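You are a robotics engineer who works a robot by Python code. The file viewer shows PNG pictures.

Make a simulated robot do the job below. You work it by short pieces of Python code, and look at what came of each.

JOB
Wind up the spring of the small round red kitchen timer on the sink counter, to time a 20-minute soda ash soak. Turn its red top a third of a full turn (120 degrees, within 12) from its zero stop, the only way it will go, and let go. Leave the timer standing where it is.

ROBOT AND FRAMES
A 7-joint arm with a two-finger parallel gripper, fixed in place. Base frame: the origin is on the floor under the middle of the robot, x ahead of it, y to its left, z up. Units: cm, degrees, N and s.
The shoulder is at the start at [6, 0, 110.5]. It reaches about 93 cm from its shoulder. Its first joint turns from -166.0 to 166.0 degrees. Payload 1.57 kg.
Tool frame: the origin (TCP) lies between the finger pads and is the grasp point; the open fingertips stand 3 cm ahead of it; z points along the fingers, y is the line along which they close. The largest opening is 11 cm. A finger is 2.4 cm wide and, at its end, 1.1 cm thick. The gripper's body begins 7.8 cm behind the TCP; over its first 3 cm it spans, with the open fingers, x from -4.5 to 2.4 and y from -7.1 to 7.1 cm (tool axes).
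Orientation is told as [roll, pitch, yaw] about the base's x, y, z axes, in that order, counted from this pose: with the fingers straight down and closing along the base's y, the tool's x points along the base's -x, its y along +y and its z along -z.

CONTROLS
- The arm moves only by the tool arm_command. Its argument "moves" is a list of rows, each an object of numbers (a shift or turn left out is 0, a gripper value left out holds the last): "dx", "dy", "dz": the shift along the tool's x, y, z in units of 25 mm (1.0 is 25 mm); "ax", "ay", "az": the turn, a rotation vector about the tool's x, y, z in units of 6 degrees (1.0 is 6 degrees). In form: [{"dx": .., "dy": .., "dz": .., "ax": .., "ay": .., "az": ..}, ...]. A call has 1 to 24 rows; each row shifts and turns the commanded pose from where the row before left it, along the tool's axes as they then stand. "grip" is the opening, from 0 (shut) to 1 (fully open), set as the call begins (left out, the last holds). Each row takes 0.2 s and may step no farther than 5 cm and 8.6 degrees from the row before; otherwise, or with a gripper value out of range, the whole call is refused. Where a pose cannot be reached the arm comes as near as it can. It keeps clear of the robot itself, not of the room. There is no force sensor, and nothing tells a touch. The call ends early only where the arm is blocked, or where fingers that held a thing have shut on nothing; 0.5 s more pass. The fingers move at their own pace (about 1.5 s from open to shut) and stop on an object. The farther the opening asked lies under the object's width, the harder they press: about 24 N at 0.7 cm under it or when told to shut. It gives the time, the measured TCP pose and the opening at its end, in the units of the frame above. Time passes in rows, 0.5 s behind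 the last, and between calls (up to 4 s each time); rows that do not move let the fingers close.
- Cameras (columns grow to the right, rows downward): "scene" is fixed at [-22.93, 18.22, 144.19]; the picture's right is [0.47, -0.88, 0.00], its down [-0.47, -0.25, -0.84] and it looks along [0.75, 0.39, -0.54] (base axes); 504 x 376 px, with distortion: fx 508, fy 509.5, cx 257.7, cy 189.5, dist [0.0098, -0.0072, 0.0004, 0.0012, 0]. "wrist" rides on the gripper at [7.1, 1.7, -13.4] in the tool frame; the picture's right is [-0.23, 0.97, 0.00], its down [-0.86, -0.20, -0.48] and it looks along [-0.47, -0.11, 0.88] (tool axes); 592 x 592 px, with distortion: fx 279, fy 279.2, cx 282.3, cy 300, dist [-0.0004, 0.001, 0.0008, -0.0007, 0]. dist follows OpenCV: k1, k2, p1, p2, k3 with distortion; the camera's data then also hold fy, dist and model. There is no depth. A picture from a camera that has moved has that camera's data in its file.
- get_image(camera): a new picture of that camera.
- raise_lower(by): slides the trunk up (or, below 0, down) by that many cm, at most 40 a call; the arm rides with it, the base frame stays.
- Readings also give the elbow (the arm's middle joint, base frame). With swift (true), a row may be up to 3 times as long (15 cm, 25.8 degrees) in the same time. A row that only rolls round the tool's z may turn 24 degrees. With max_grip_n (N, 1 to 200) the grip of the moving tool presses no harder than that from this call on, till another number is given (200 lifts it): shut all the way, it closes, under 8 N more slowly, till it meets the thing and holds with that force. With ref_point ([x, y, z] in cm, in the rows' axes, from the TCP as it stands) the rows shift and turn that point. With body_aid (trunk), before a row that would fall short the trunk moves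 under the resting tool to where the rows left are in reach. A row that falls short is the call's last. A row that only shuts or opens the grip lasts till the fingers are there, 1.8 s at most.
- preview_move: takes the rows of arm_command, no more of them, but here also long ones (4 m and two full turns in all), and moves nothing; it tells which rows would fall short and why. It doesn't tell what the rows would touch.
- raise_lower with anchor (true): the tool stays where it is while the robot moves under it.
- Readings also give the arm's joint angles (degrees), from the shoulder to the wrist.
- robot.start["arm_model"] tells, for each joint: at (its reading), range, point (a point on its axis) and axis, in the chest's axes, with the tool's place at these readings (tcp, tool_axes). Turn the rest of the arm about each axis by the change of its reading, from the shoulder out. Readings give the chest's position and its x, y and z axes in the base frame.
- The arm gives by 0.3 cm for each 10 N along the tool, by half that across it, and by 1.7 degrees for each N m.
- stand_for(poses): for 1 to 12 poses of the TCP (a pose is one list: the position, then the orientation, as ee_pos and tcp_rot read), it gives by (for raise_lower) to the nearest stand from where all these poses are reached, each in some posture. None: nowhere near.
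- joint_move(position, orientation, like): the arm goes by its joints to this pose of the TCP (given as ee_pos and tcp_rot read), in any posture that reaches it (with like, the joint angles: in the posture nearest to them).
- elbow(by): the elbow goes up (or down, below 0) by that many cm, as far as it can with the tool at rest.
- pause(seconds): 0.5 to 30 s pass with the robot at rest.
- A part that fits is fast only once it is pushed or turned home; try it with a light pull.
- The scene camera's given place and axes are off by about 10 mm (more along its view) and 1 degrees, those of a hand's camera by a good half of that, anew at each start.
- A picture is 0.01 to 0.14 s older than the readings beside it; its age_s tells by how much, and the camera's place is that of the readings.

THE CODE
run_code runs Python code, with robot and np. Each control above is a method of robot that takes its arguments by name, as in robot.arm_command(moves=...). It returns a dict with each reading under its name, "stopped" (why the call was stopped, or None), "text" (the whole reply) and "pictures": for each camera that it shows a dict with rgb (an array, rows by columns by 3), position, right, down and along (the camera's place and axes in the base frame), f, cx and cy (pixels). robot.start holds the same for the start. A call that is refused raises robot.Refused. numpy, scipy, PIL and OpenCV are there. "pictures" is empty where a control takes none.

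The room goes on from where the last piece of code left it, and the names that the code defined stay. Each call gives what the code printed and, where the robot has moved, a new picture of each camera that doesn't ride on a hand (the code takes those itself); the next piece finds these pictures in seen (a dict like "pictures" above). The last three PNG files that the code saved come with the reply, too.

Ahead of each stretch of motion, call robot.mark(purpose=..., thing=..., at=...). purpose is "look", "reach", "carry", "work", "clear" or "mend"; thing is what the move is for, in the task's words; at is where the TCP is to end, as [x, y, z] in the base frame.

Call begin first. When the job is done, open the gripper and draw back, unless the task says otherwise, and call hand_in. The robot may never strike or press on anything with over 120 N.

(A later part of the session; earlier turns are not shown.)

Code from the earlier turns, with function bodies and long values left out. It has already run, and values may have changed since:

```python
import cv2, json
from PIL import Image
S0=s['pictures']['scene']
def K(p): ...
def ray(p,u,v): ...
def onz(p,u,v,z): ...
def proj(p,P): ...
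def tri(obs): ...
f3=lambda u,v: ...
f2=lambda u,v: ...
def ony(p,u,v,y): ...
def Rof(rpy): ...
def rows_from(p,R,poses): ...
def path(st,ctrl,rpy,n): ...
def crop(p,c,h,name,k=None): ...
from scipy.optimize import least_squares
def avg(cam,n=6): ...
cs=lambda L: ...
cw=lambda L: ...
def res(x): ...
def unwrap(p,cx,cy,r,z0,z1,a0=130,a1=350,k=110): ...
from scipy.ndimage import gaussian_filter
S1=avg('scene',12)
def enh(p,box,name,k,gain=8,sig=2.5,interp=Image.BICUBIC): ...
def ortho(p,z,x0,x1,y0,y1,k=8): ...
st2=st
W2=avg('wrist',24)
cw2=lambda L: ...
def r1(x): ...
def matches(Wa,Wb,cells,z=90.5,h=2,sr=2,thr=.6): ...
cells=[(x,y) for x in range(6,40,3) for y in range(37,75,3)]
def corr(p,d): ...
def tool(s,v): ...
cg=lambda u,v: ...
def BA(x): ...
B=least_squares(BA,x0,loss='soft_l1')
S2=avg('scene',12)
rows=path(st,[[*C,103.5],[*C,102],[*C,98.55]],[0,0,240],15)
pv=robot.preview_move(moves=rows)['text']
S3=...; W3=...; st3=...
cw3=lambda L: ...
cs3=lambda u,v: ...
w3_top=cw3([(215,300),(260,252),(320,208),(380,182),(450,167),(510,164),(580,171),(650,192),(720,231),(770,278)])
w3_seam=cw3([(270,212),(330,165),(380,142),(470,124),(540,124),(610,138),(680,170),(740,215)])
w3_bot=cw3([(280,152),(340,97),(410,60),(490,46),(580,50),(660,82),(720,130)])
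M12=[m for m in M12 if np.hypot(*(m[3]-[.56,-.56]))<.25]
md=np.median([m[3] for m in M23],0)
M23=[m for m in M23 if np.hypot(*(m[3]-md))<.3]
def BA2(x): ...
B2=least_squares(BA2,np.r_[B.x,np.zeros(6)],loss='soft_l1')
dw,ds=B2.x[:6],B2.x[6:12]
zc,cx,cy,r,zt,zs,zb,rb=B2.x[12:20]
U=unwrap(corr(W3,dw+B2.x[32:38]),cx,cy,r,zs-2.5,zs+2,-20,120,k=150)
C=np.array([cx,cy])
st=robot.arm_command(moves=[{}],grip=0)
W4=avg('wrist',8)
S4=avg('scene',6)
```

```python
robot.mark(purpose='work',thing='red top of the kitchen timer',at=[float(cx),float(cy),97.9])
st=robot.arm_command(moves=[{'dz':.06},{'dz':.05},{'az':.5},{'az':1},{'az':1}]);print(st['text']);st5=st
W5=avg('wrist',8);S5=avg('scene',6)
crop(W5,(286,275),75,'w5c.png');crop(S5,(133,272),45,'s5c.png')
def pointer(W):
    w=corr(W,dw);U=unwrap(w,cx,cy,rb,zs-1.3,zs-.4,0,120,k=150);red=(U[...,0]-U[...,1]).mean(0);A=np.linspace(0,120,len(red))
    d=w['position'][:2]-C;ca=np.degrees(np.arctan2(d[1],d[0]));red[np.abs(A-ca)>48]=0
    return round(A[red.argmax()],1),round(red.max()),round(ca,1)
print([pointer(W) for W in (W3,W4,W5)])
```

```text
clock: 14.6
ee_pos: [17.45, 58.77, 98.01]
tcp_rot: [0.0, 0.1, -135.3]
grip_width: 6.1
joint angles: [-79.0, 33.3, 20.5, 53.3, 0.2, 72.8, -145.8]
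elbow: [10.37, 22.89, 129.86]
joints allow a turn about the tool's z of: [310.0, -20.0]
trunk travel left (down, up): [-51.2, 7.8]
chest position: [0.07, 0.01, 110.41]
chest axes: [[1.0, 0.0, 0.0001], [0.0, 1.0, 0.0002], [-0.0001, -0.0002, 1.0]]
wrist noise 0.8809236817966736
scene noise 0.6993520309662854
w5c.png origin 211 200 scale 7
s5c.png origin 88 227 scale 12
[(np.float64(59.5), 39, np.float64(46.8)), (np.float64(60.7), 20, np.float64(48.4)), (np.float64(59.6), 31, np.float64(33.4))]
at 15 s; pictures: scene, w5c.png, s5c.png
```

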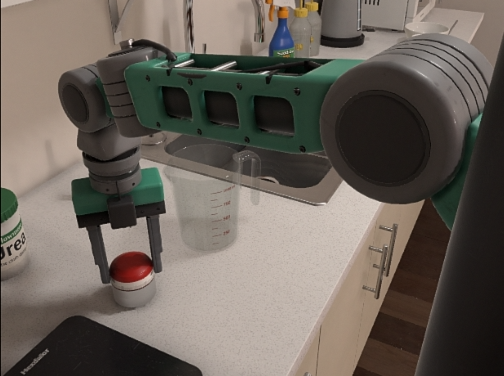

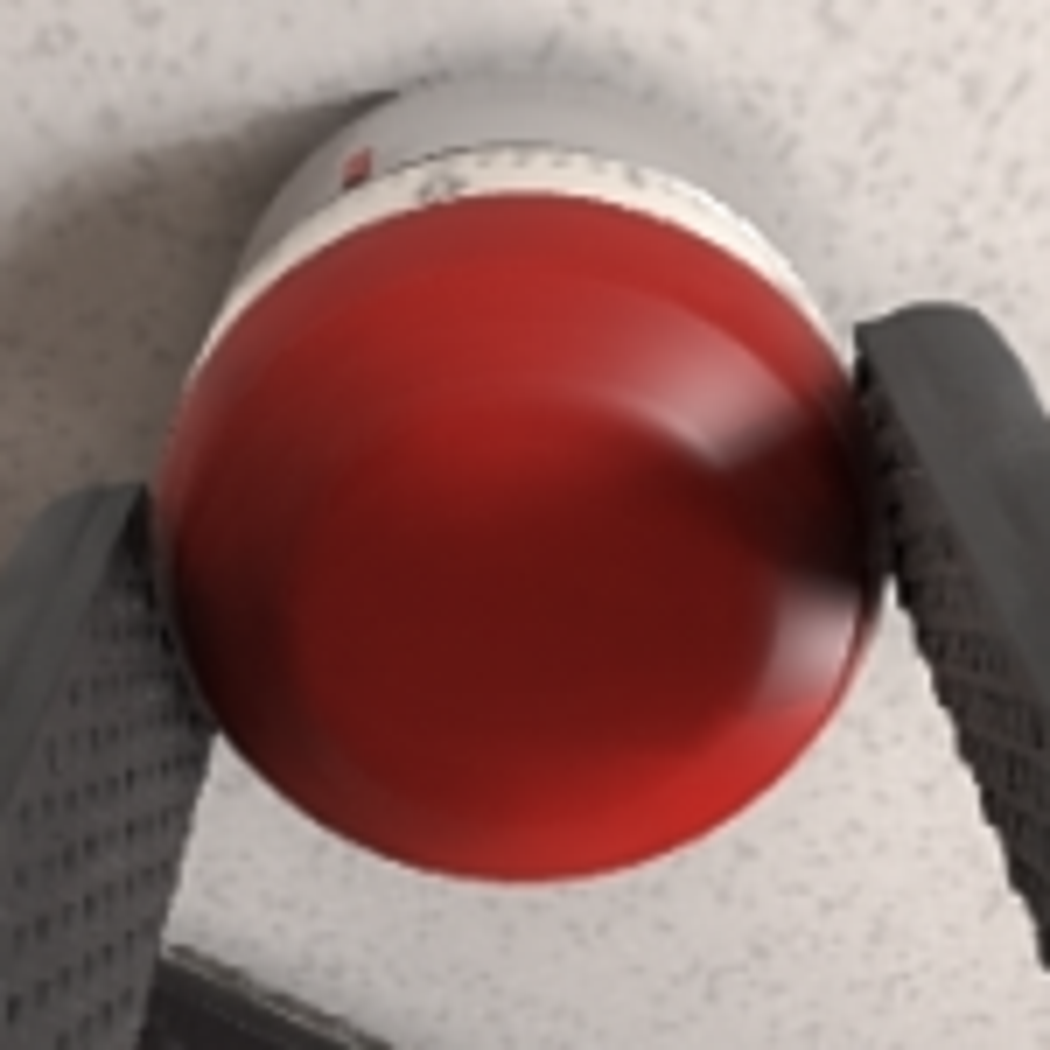

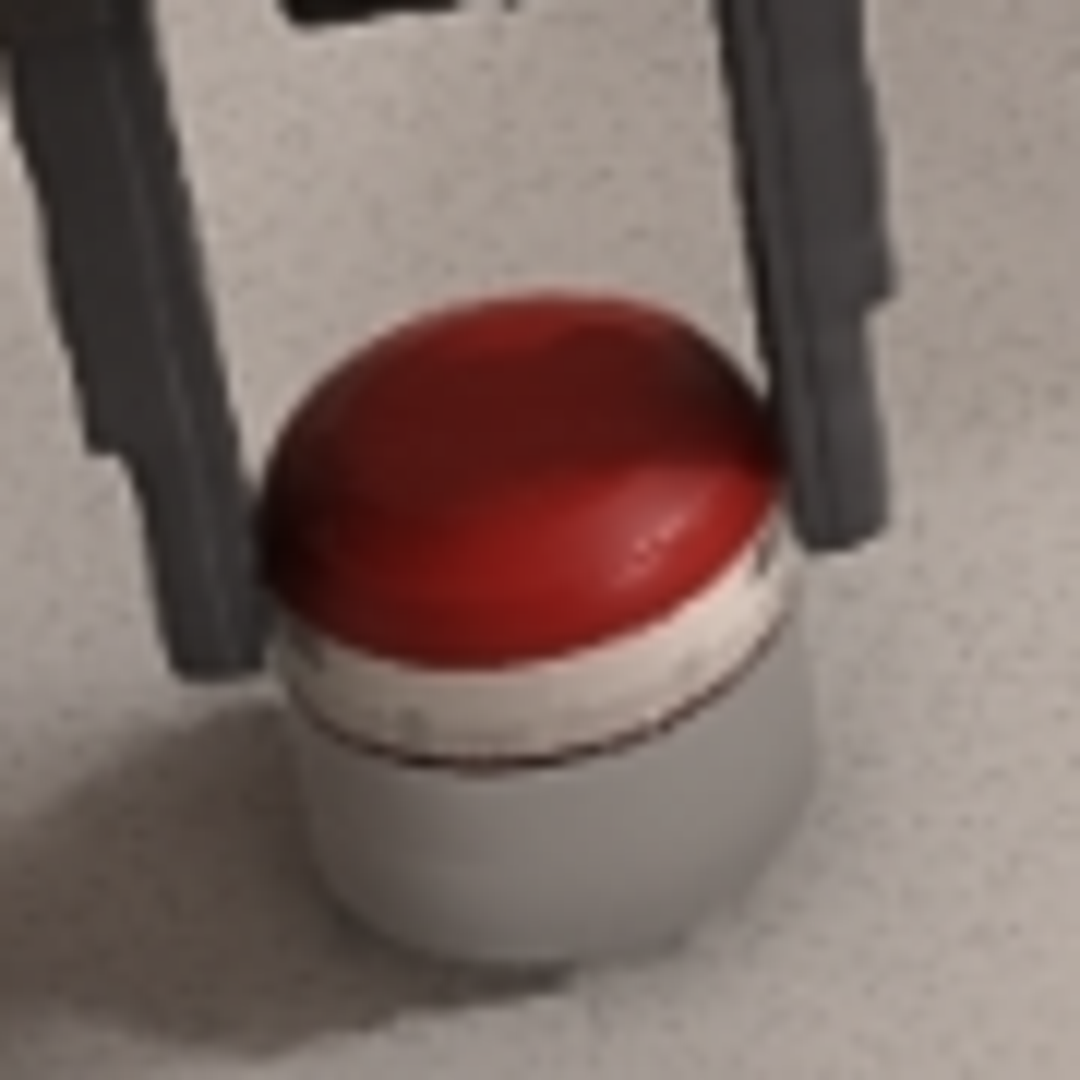

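```python
s=corr(S2,ds)
print('spout',tri([(s,*f3(493,512)),(corr(W2,dw),*f2(0,295))])[0])
im=cv2.resize(S2['rgb'][85:165,150:230],None,fx=12,fy=12,interpolation=cv2.INTER_CUBIC);im=np.clip(im*1.8,0,255).astype(np.uint8)
for z in (-13.4,-12,-11,-10,-9):
    u,v=proj(s,tool(st2,(7.1,1.7,z)))[0];q=(int((u-150+.5)*12),int((v-85+.5)*12));cv2.circle(im,q,4,(255,0,0),-1);cv2.putText(im,str(z),q,0,.6,(255,255,0))
Image.fromarray(im).save('cam.png')
rows=[{'dz':.08,'az':.3}]+[{'az':.9}]+[{'az':1.25}]*12+[{'az':1.0},{'az':.5}]
print(sum(r['az'] for r in rows)*6+15);print(robot.preview_move(moves=rows)['text'])
```

```text
spout [ 27.79  59.19 106.62]
121.19999999999999
every row is in reach
at 15 s; pictures: scene, cam.png
```

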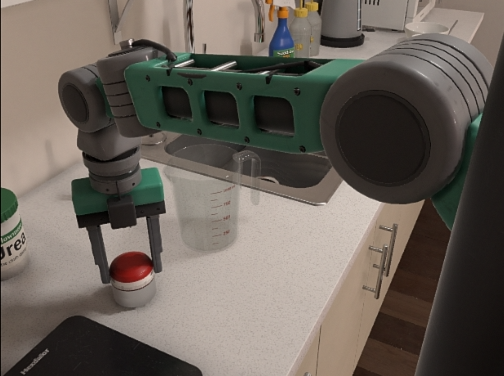

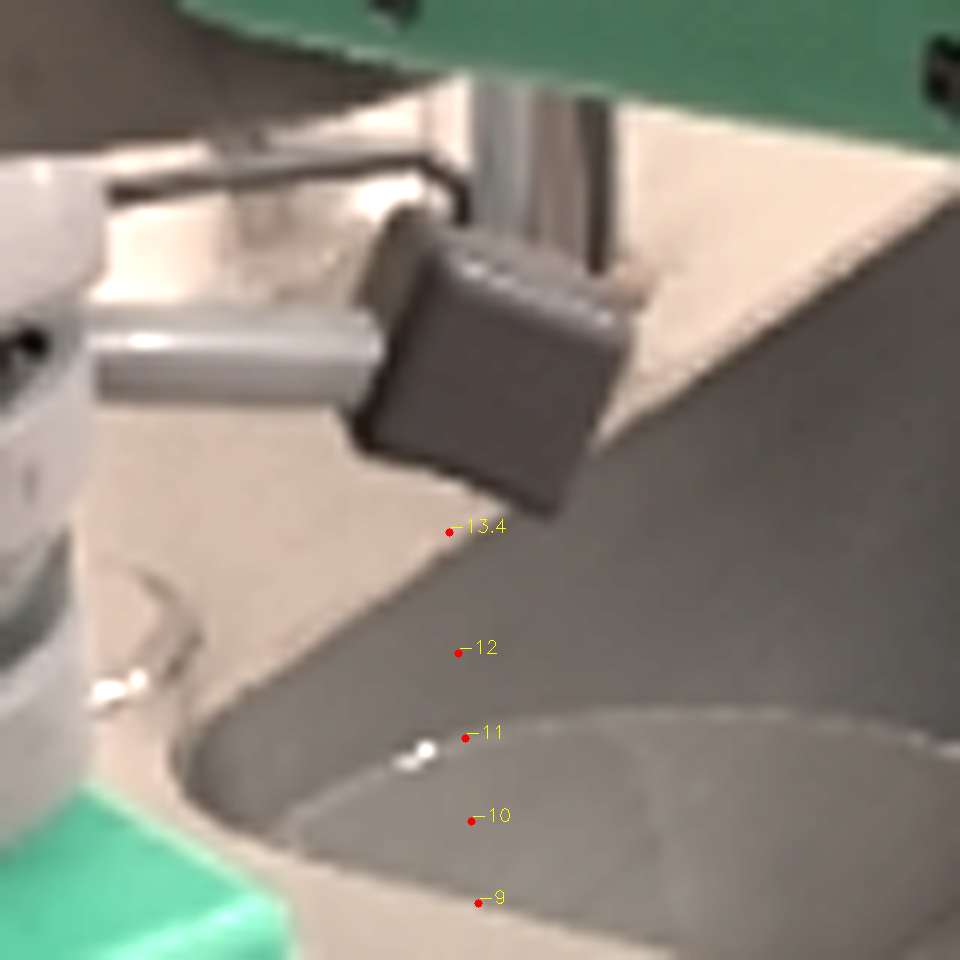

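```python
S5=avg('scene',16)
st=robot.arm_command(moves=rows);print(st['text']);st6=st
W6=avg('wrist',8);S6=avg('scene',16)
crop(W6,(286,275),75,'w6c.png');crop(S6,(133,272),45,'s6c.png')
def baseu(S):
    U=unwrap(corr(S,ds),cx,cy,rb,zb-.2,zt+.2,150,300,k=60).mean(2);return np.clip(128+30*(U-gaussian_filter(U,12)),0,255)
L=[baseu(S) for S in (S3,S4,S5,S6)]
Image.fromarray(np.vstack([np.hstack(L[:2]),np.hstack(L[2:])]).astype(np.uint8)).save('b.png')
```

```text
scene noise 0.7415135185040407
clock: 18.1
ee_pos: [17.42, 58.82, 98.08]
tcp_rot: [-0.3, -0.2, 118.7]
grip_width: 6.1
joint angles: [-79.0, 33.1, 20.4, 53.8, 0.2, 72.3, -39.9]
elbow: [10.49, 22.72, 129.73]
joints allow a turn about the tool's z of: [210.0, -130.0]
trunk travel left (down, up): [-51.2, 7.8]
chest position: [0.1, 0.03, 110.41]
chest axes: [[1.0, 0.0, -0.0001], [0.0, 1.0, 0.0], [0.0001, 0.0, 1.0]]
wrist noise 2.2467621363658457
scene noise 0.7392010465299652
w6c.png origin 211 200 scale 7
s6c.png origin 88 227 scale 12
at 18 s; pictures: scene, w6c.png, s6c.png, b.png
```

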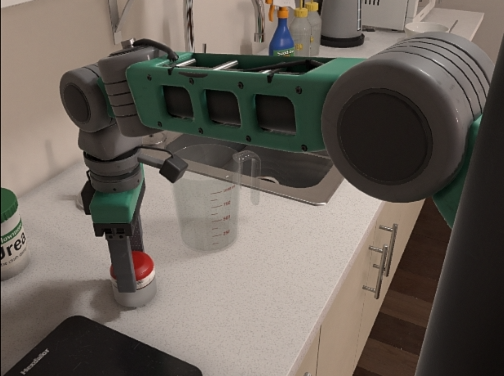

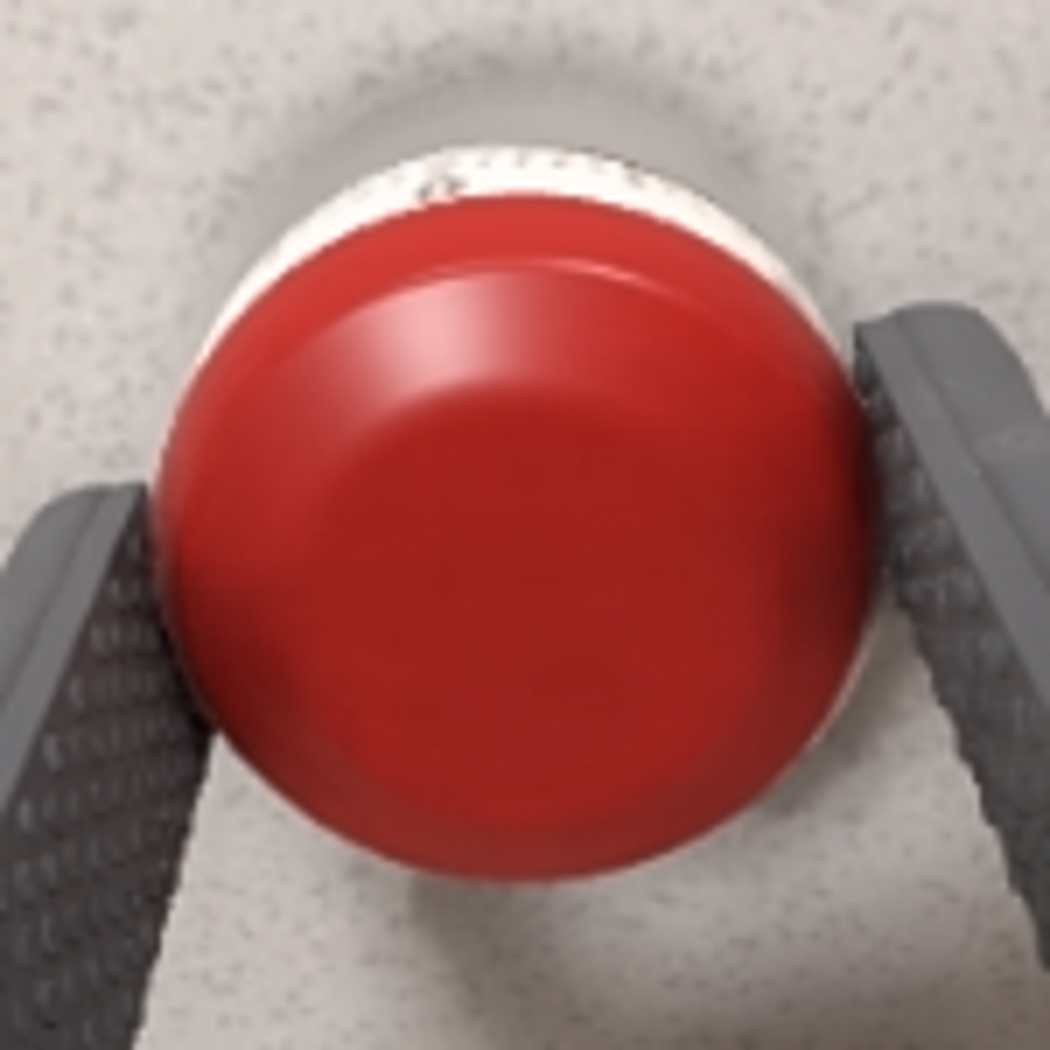

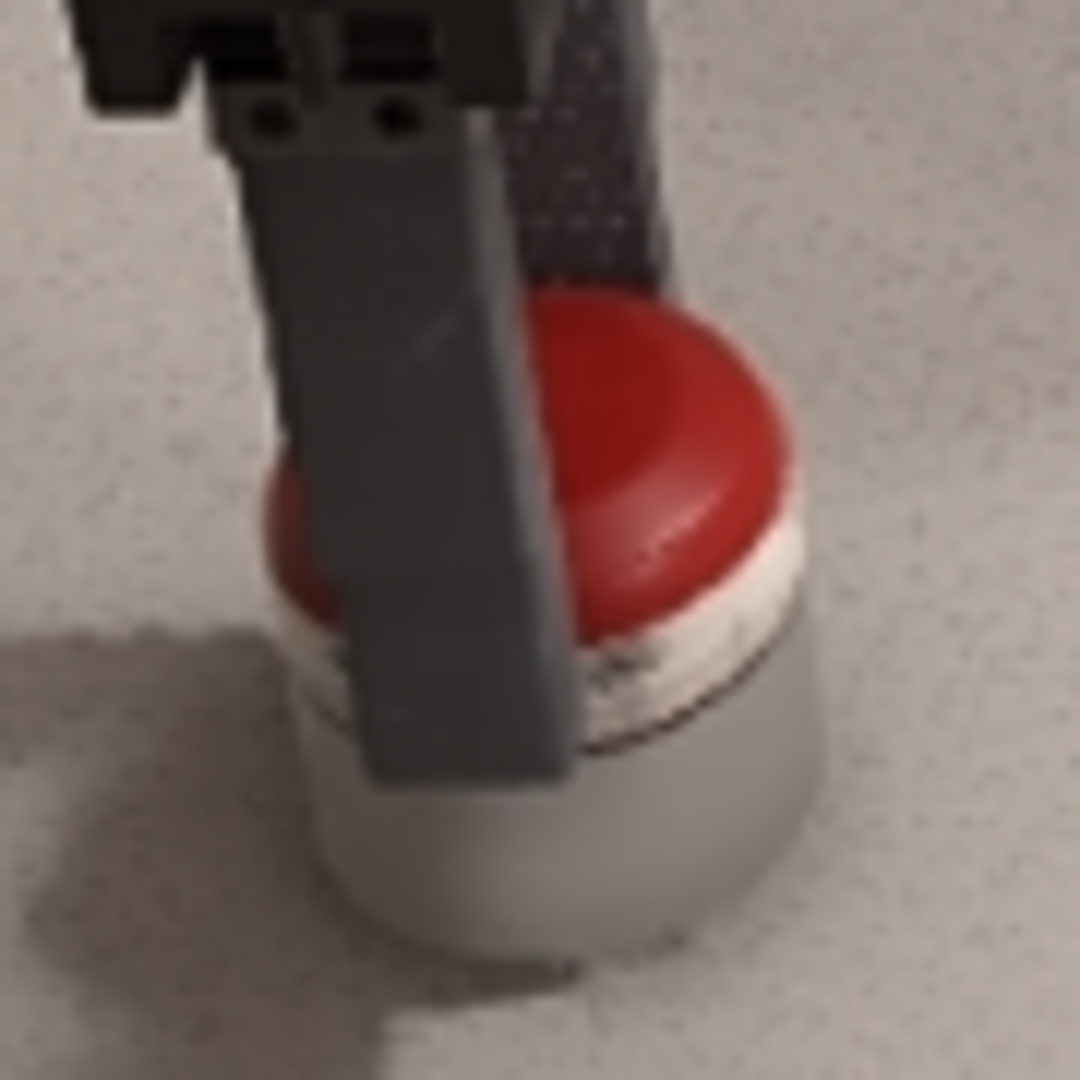

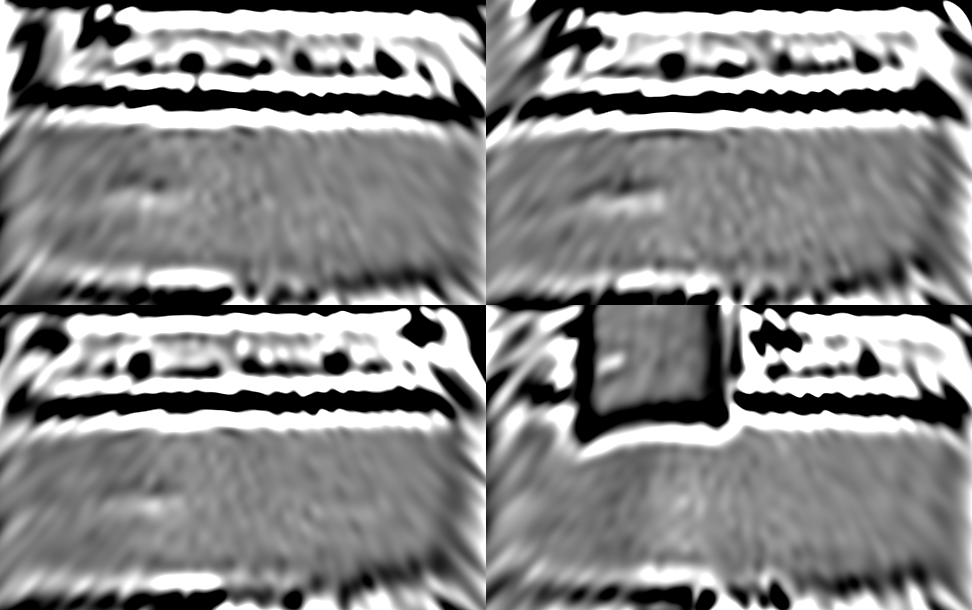

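```python
robot.mark(purpose='clear',thing='red top of the kitchen timer',at=[float(cx),float(cy),104])
st=robot.arm_command(moves=[{}],grip=1);print(st['text']);st7=st
W7=avg('wrist',16);S7=avg('scene',16)
crop(W7,(286,275),75,'w7c.png');crop(S7,(133,272),45,'s7c.png')
L=[baseu(S) for S in (S1,S2,S5,S7)]
Image.fromarray(np.vstack([np.hstack(L[:2]),np.hstack(L[2:])]).astype(np.uint8)).save('b.png')
```

```text
clock: 19.2
ee_pos: [17.39, 58.66, 97.62]
tcp_rot: [-0.2, 0.1, 118.6]
grip_width: 10.94
joint angles: [-79.2, 33.2, 20.7, 54.1, 0.7, 72.0, -40.1]
elbow: [10.32, 23.07, 129.56]
joints allow a turn about the tool's z of: [210.0, -130.0]
trunk travel left (down, up): [-51.2, 7.8]
chest position: [0.09, 0.05, 110.4]
chest axes: [[1.0, 0.0, 0.0], [0.0, 1.0, -0.0002], [0.0, 0.0002, 1.0]]
wrist noise 1.6815689296683791
scene noise 0.739228777400605
w7c.png origin 211 200 scale 7
s7c.png origin 88 227 scale 12
at 19 s; pictures: scene, w7c.png, s7c.png, b.png
```

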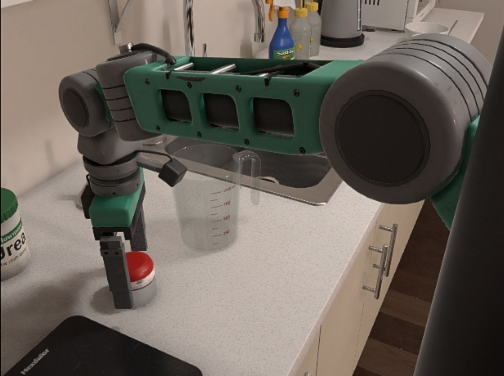

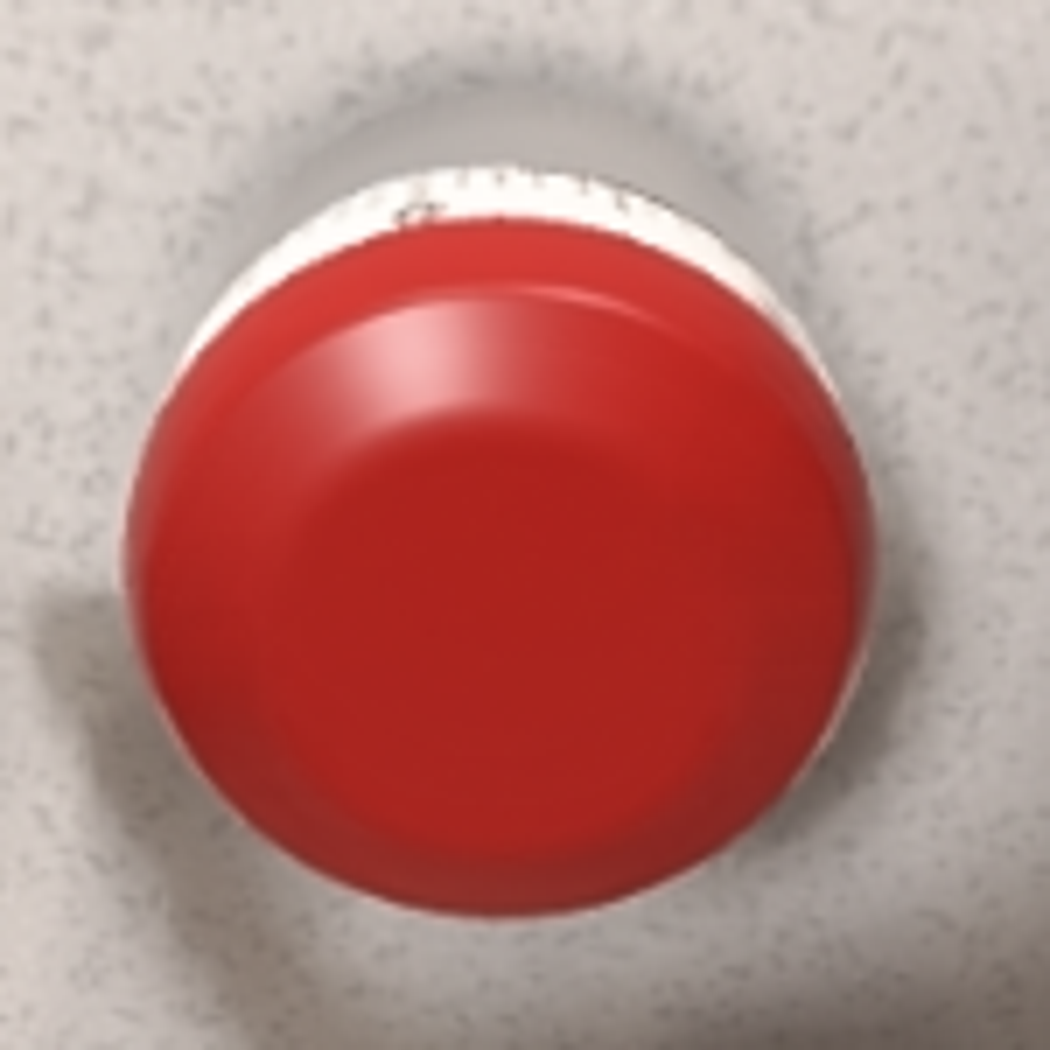

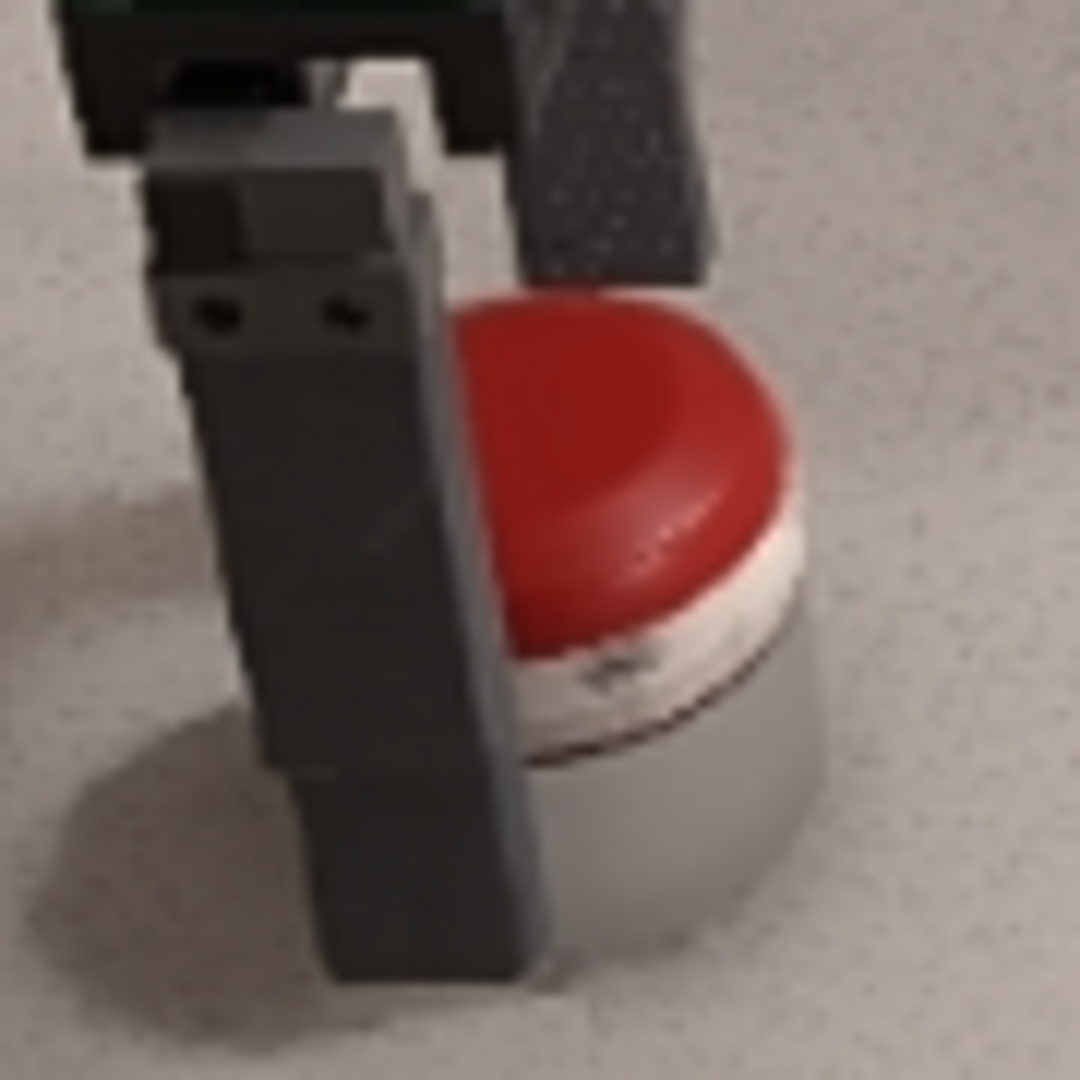

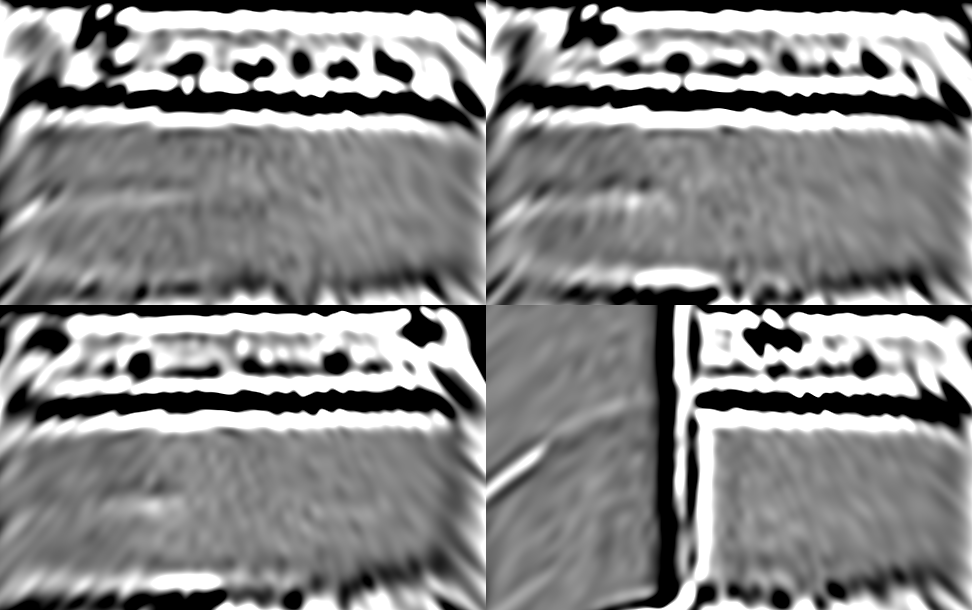

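```python
robot.mark(purpose='clear',thing='red top of the kitchen timer',at=[float(cx),float(cy+2),106])
rows=path(st,[[*C,102],[*C,104],[cx,cy+2,106]],[0,0,212],17)
print(max(abs(r['az'])*6 for r in rows))
pv=robot.preview_move(moves=rows)['text'];print(pv)
if 'every row' in pv:
    st=robot.arm_command(moves=rows);print(st['text'])
    W8=avg('wrist',12);S8=avg('scene',8)
    crop(W8,proj(corr(W8,dw),[*C,95])[0],50,'w8c.png');crop(S8,(133,272),45,'s8c.png');print(pointer(W8))
    U=np.vstack([unwrap(corr(W8,dw),cx,cy,r,zs-2,zs+2,-40,110,k=110),unwrap(corr(S3,ds),cx,cy,r,zs-.5,zs+2,150,300,k=110),unwrap(corr(S6,ds),cx,cy,r,zs-.5,zs+2,150,300,k=110),unwrap(corr(S8,ds),cx,cy,r,zs-.5,zs+2,150,300,k=110)]);Image.fromarray(np.clip((U-70)*1.4,0,255).astype(np.uint8)).save('u.png')
```

```text
8.23164422480395
every row is in reach
clock: 23.1
ee_pos: [17.53, 60.77, 105.98]
tcp_rot: [-0.2, -0.1, -147.8]
grip_width: 10.94
joint angles: [-78.9, 40.1, 11.7, 42.1, -2.4, 86.0, -130.8]
elbow: [10.94, 24.02, 129.45]
joints allow a turn about the tool's z of: [350.0, -80.0]
trunk travel left (down, up): [-51.2, 7.8]
chest position: [0.09, 0.07, 110.4]
chest axes: [[1.0, 0.0, 0.0], [0.0, 1.0, -0.0003], [0.0, 0.0003, 1.0]]
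wrist noise 0.9185777320404145
scene noise 0.7166995896495574
w8c.png origin 259 196 scale 11
s8c.png origin 88 227 scale 12
(np.float64(83.0), 28, np.float64(35.0))
at 23 s; pictures: scene, w8c.png, s8c.png, u.png
```

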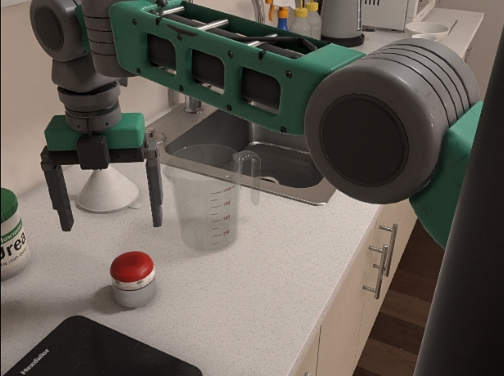

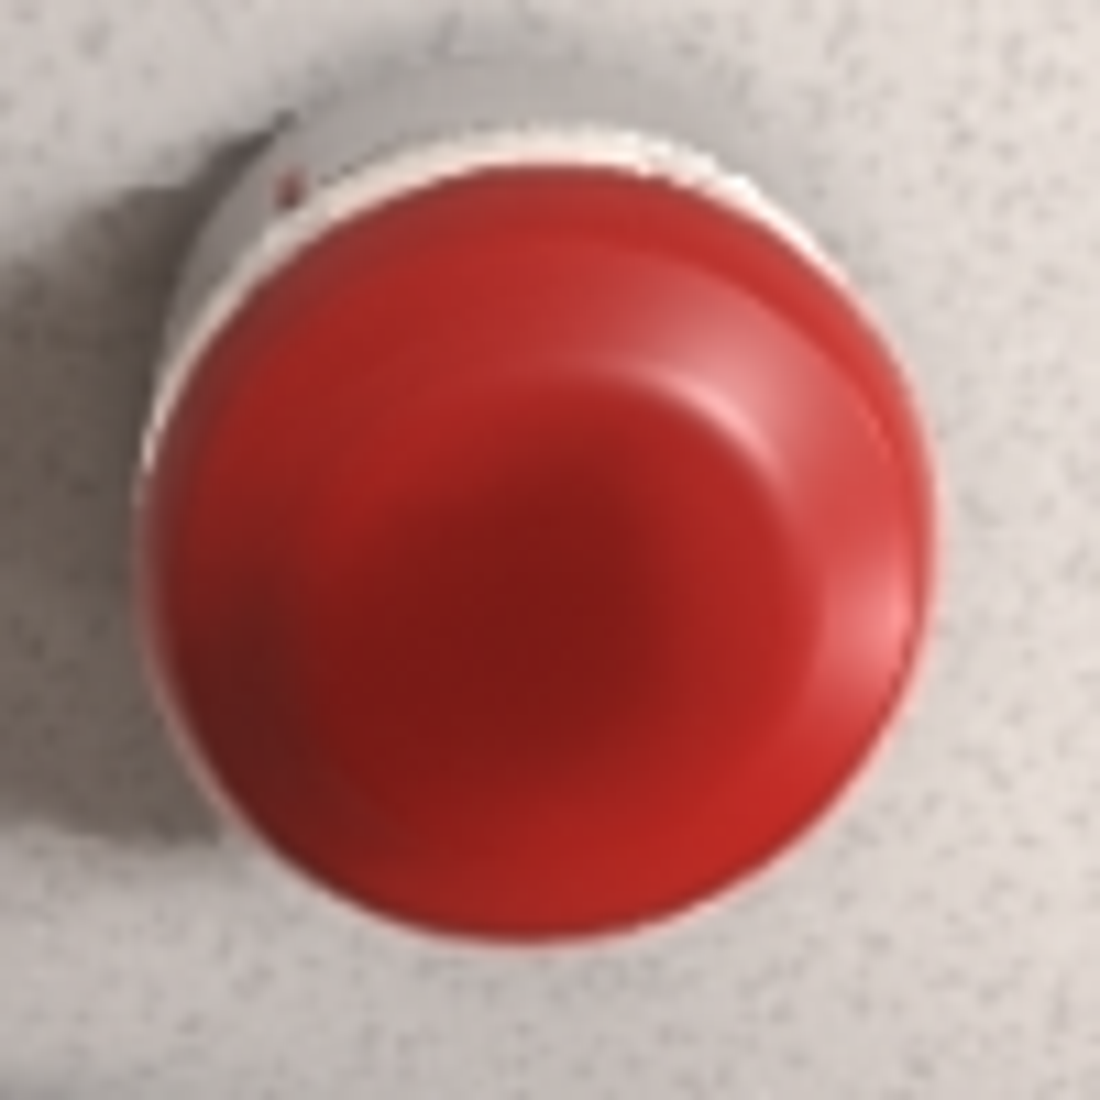

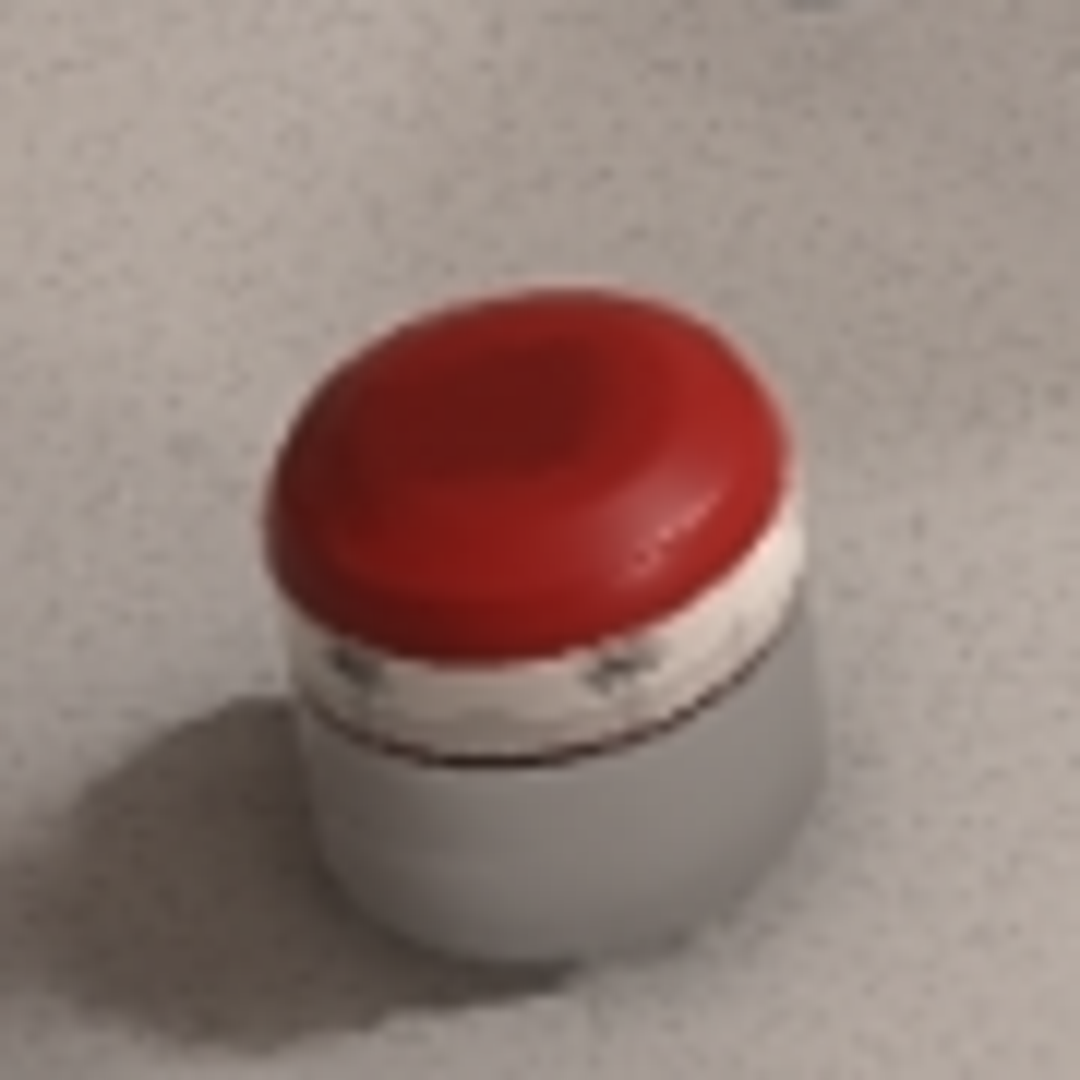

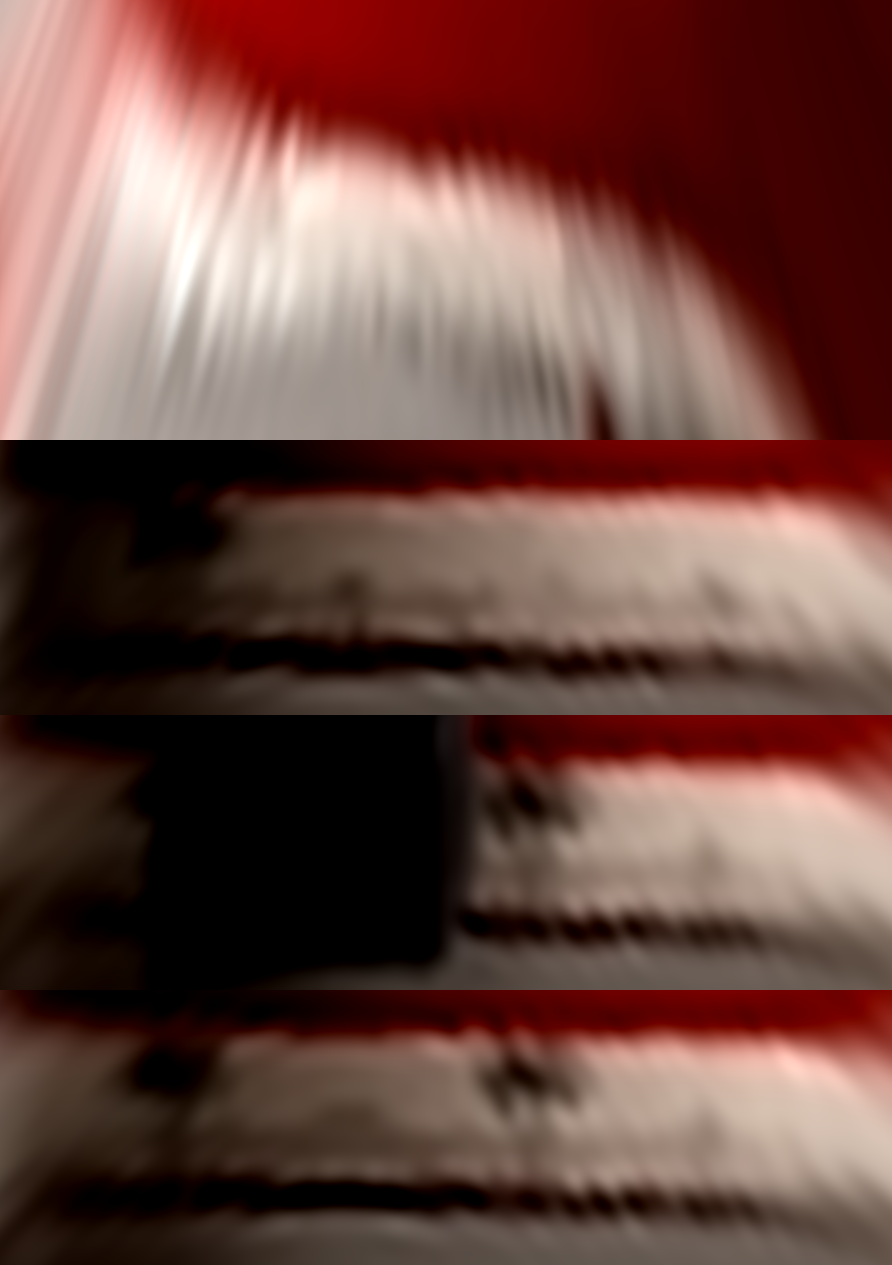

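```python
w=corr(W8,dw);c8=lambda u,v:(259+(u+.5)/11-.5,196+(v+.5)/11-.5)
E=[c8(*a) for a in [(175,385),(240,287),(330,222),(430,178),(550,163),(660,175),(750,210),(820,257)]]
g=least_squares(lambda x:[np.hypot(*(onz(w,u,v,zt)[:2]-x))-r for u,v in E],C).x
d=onz(w,*c8(290,190),zs-.7)[:2]-g;print('centre',g,'pointer azimuth',np.degrees(np.arctan2(d[1],d[0])))
robot.mark(purpose='clear',thing='kitchen timer',at=[17.5,50,111])
st=robot.arm_command(moves=path(st,[[17.5,50,111]],[0,0,212],6));print(st['text'])
S9=avg('scene',4);crop(S9,(133,272),45,'s9c.png')
Image.fromarray(np.hstack([S0['rgb'],S9['rgb']])).resize((2016,752),Image.LANCZOS).save('cmp.png')
```

```text
centre [17.58 58.97] pointer azimuth 57.107555235865675
clock: 24.7
ee_pos: [17.49, 49.91, 111.05]
tcp_rot: [0.2, 0.2, -148.6]
grip_width: 10.94
joint angles: [-77.2, 10.5, 20.4, 68.0, 0.7, 81.1, -135.1]
elbow: [9.01, 13.78, 137.35]
joints allow a turn about the tool's z of: [300.0, -30.0]
trunk travel left (down, up): [-51.2, 7.8]
chest position: [0.09, 0.04, 110.4]
chest axes: [[1.0, 0.0, 0.0], [0.0, 1.0, -0.0001], [0.0, 0.0001, 1.0]]
scene noise 0.6635154960750648
s9c.png origin 88 227 scale 12
at 25 s; pictures: scene, s9c.png
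```

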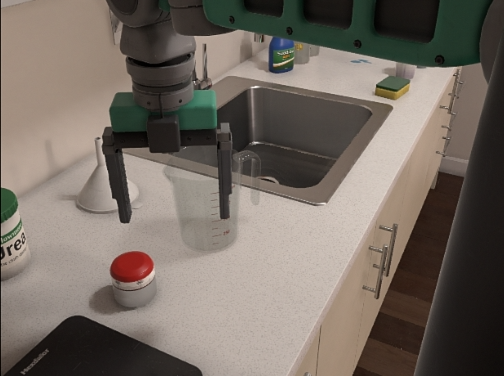

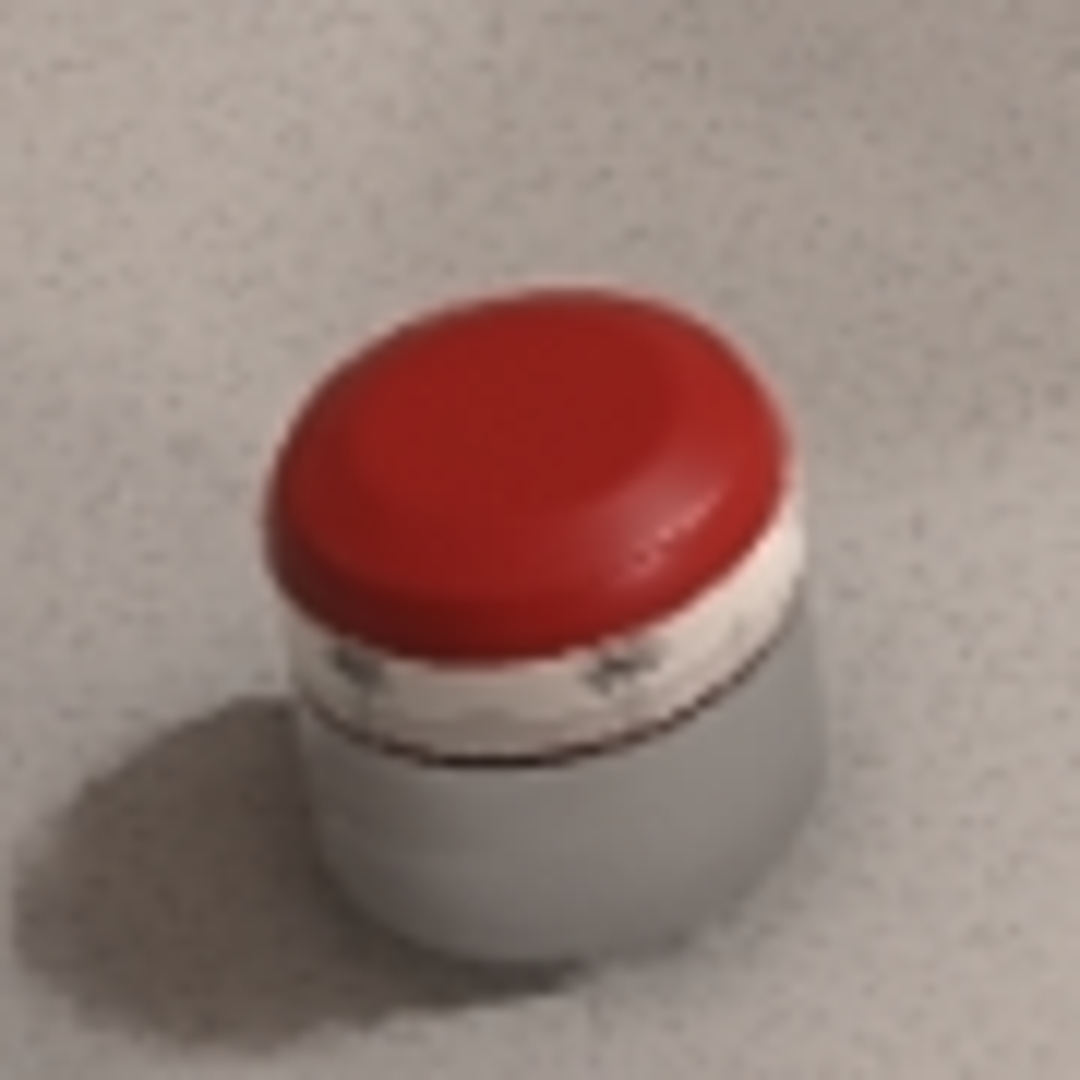

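Request:
hand_in()

```text
Handed in.
```

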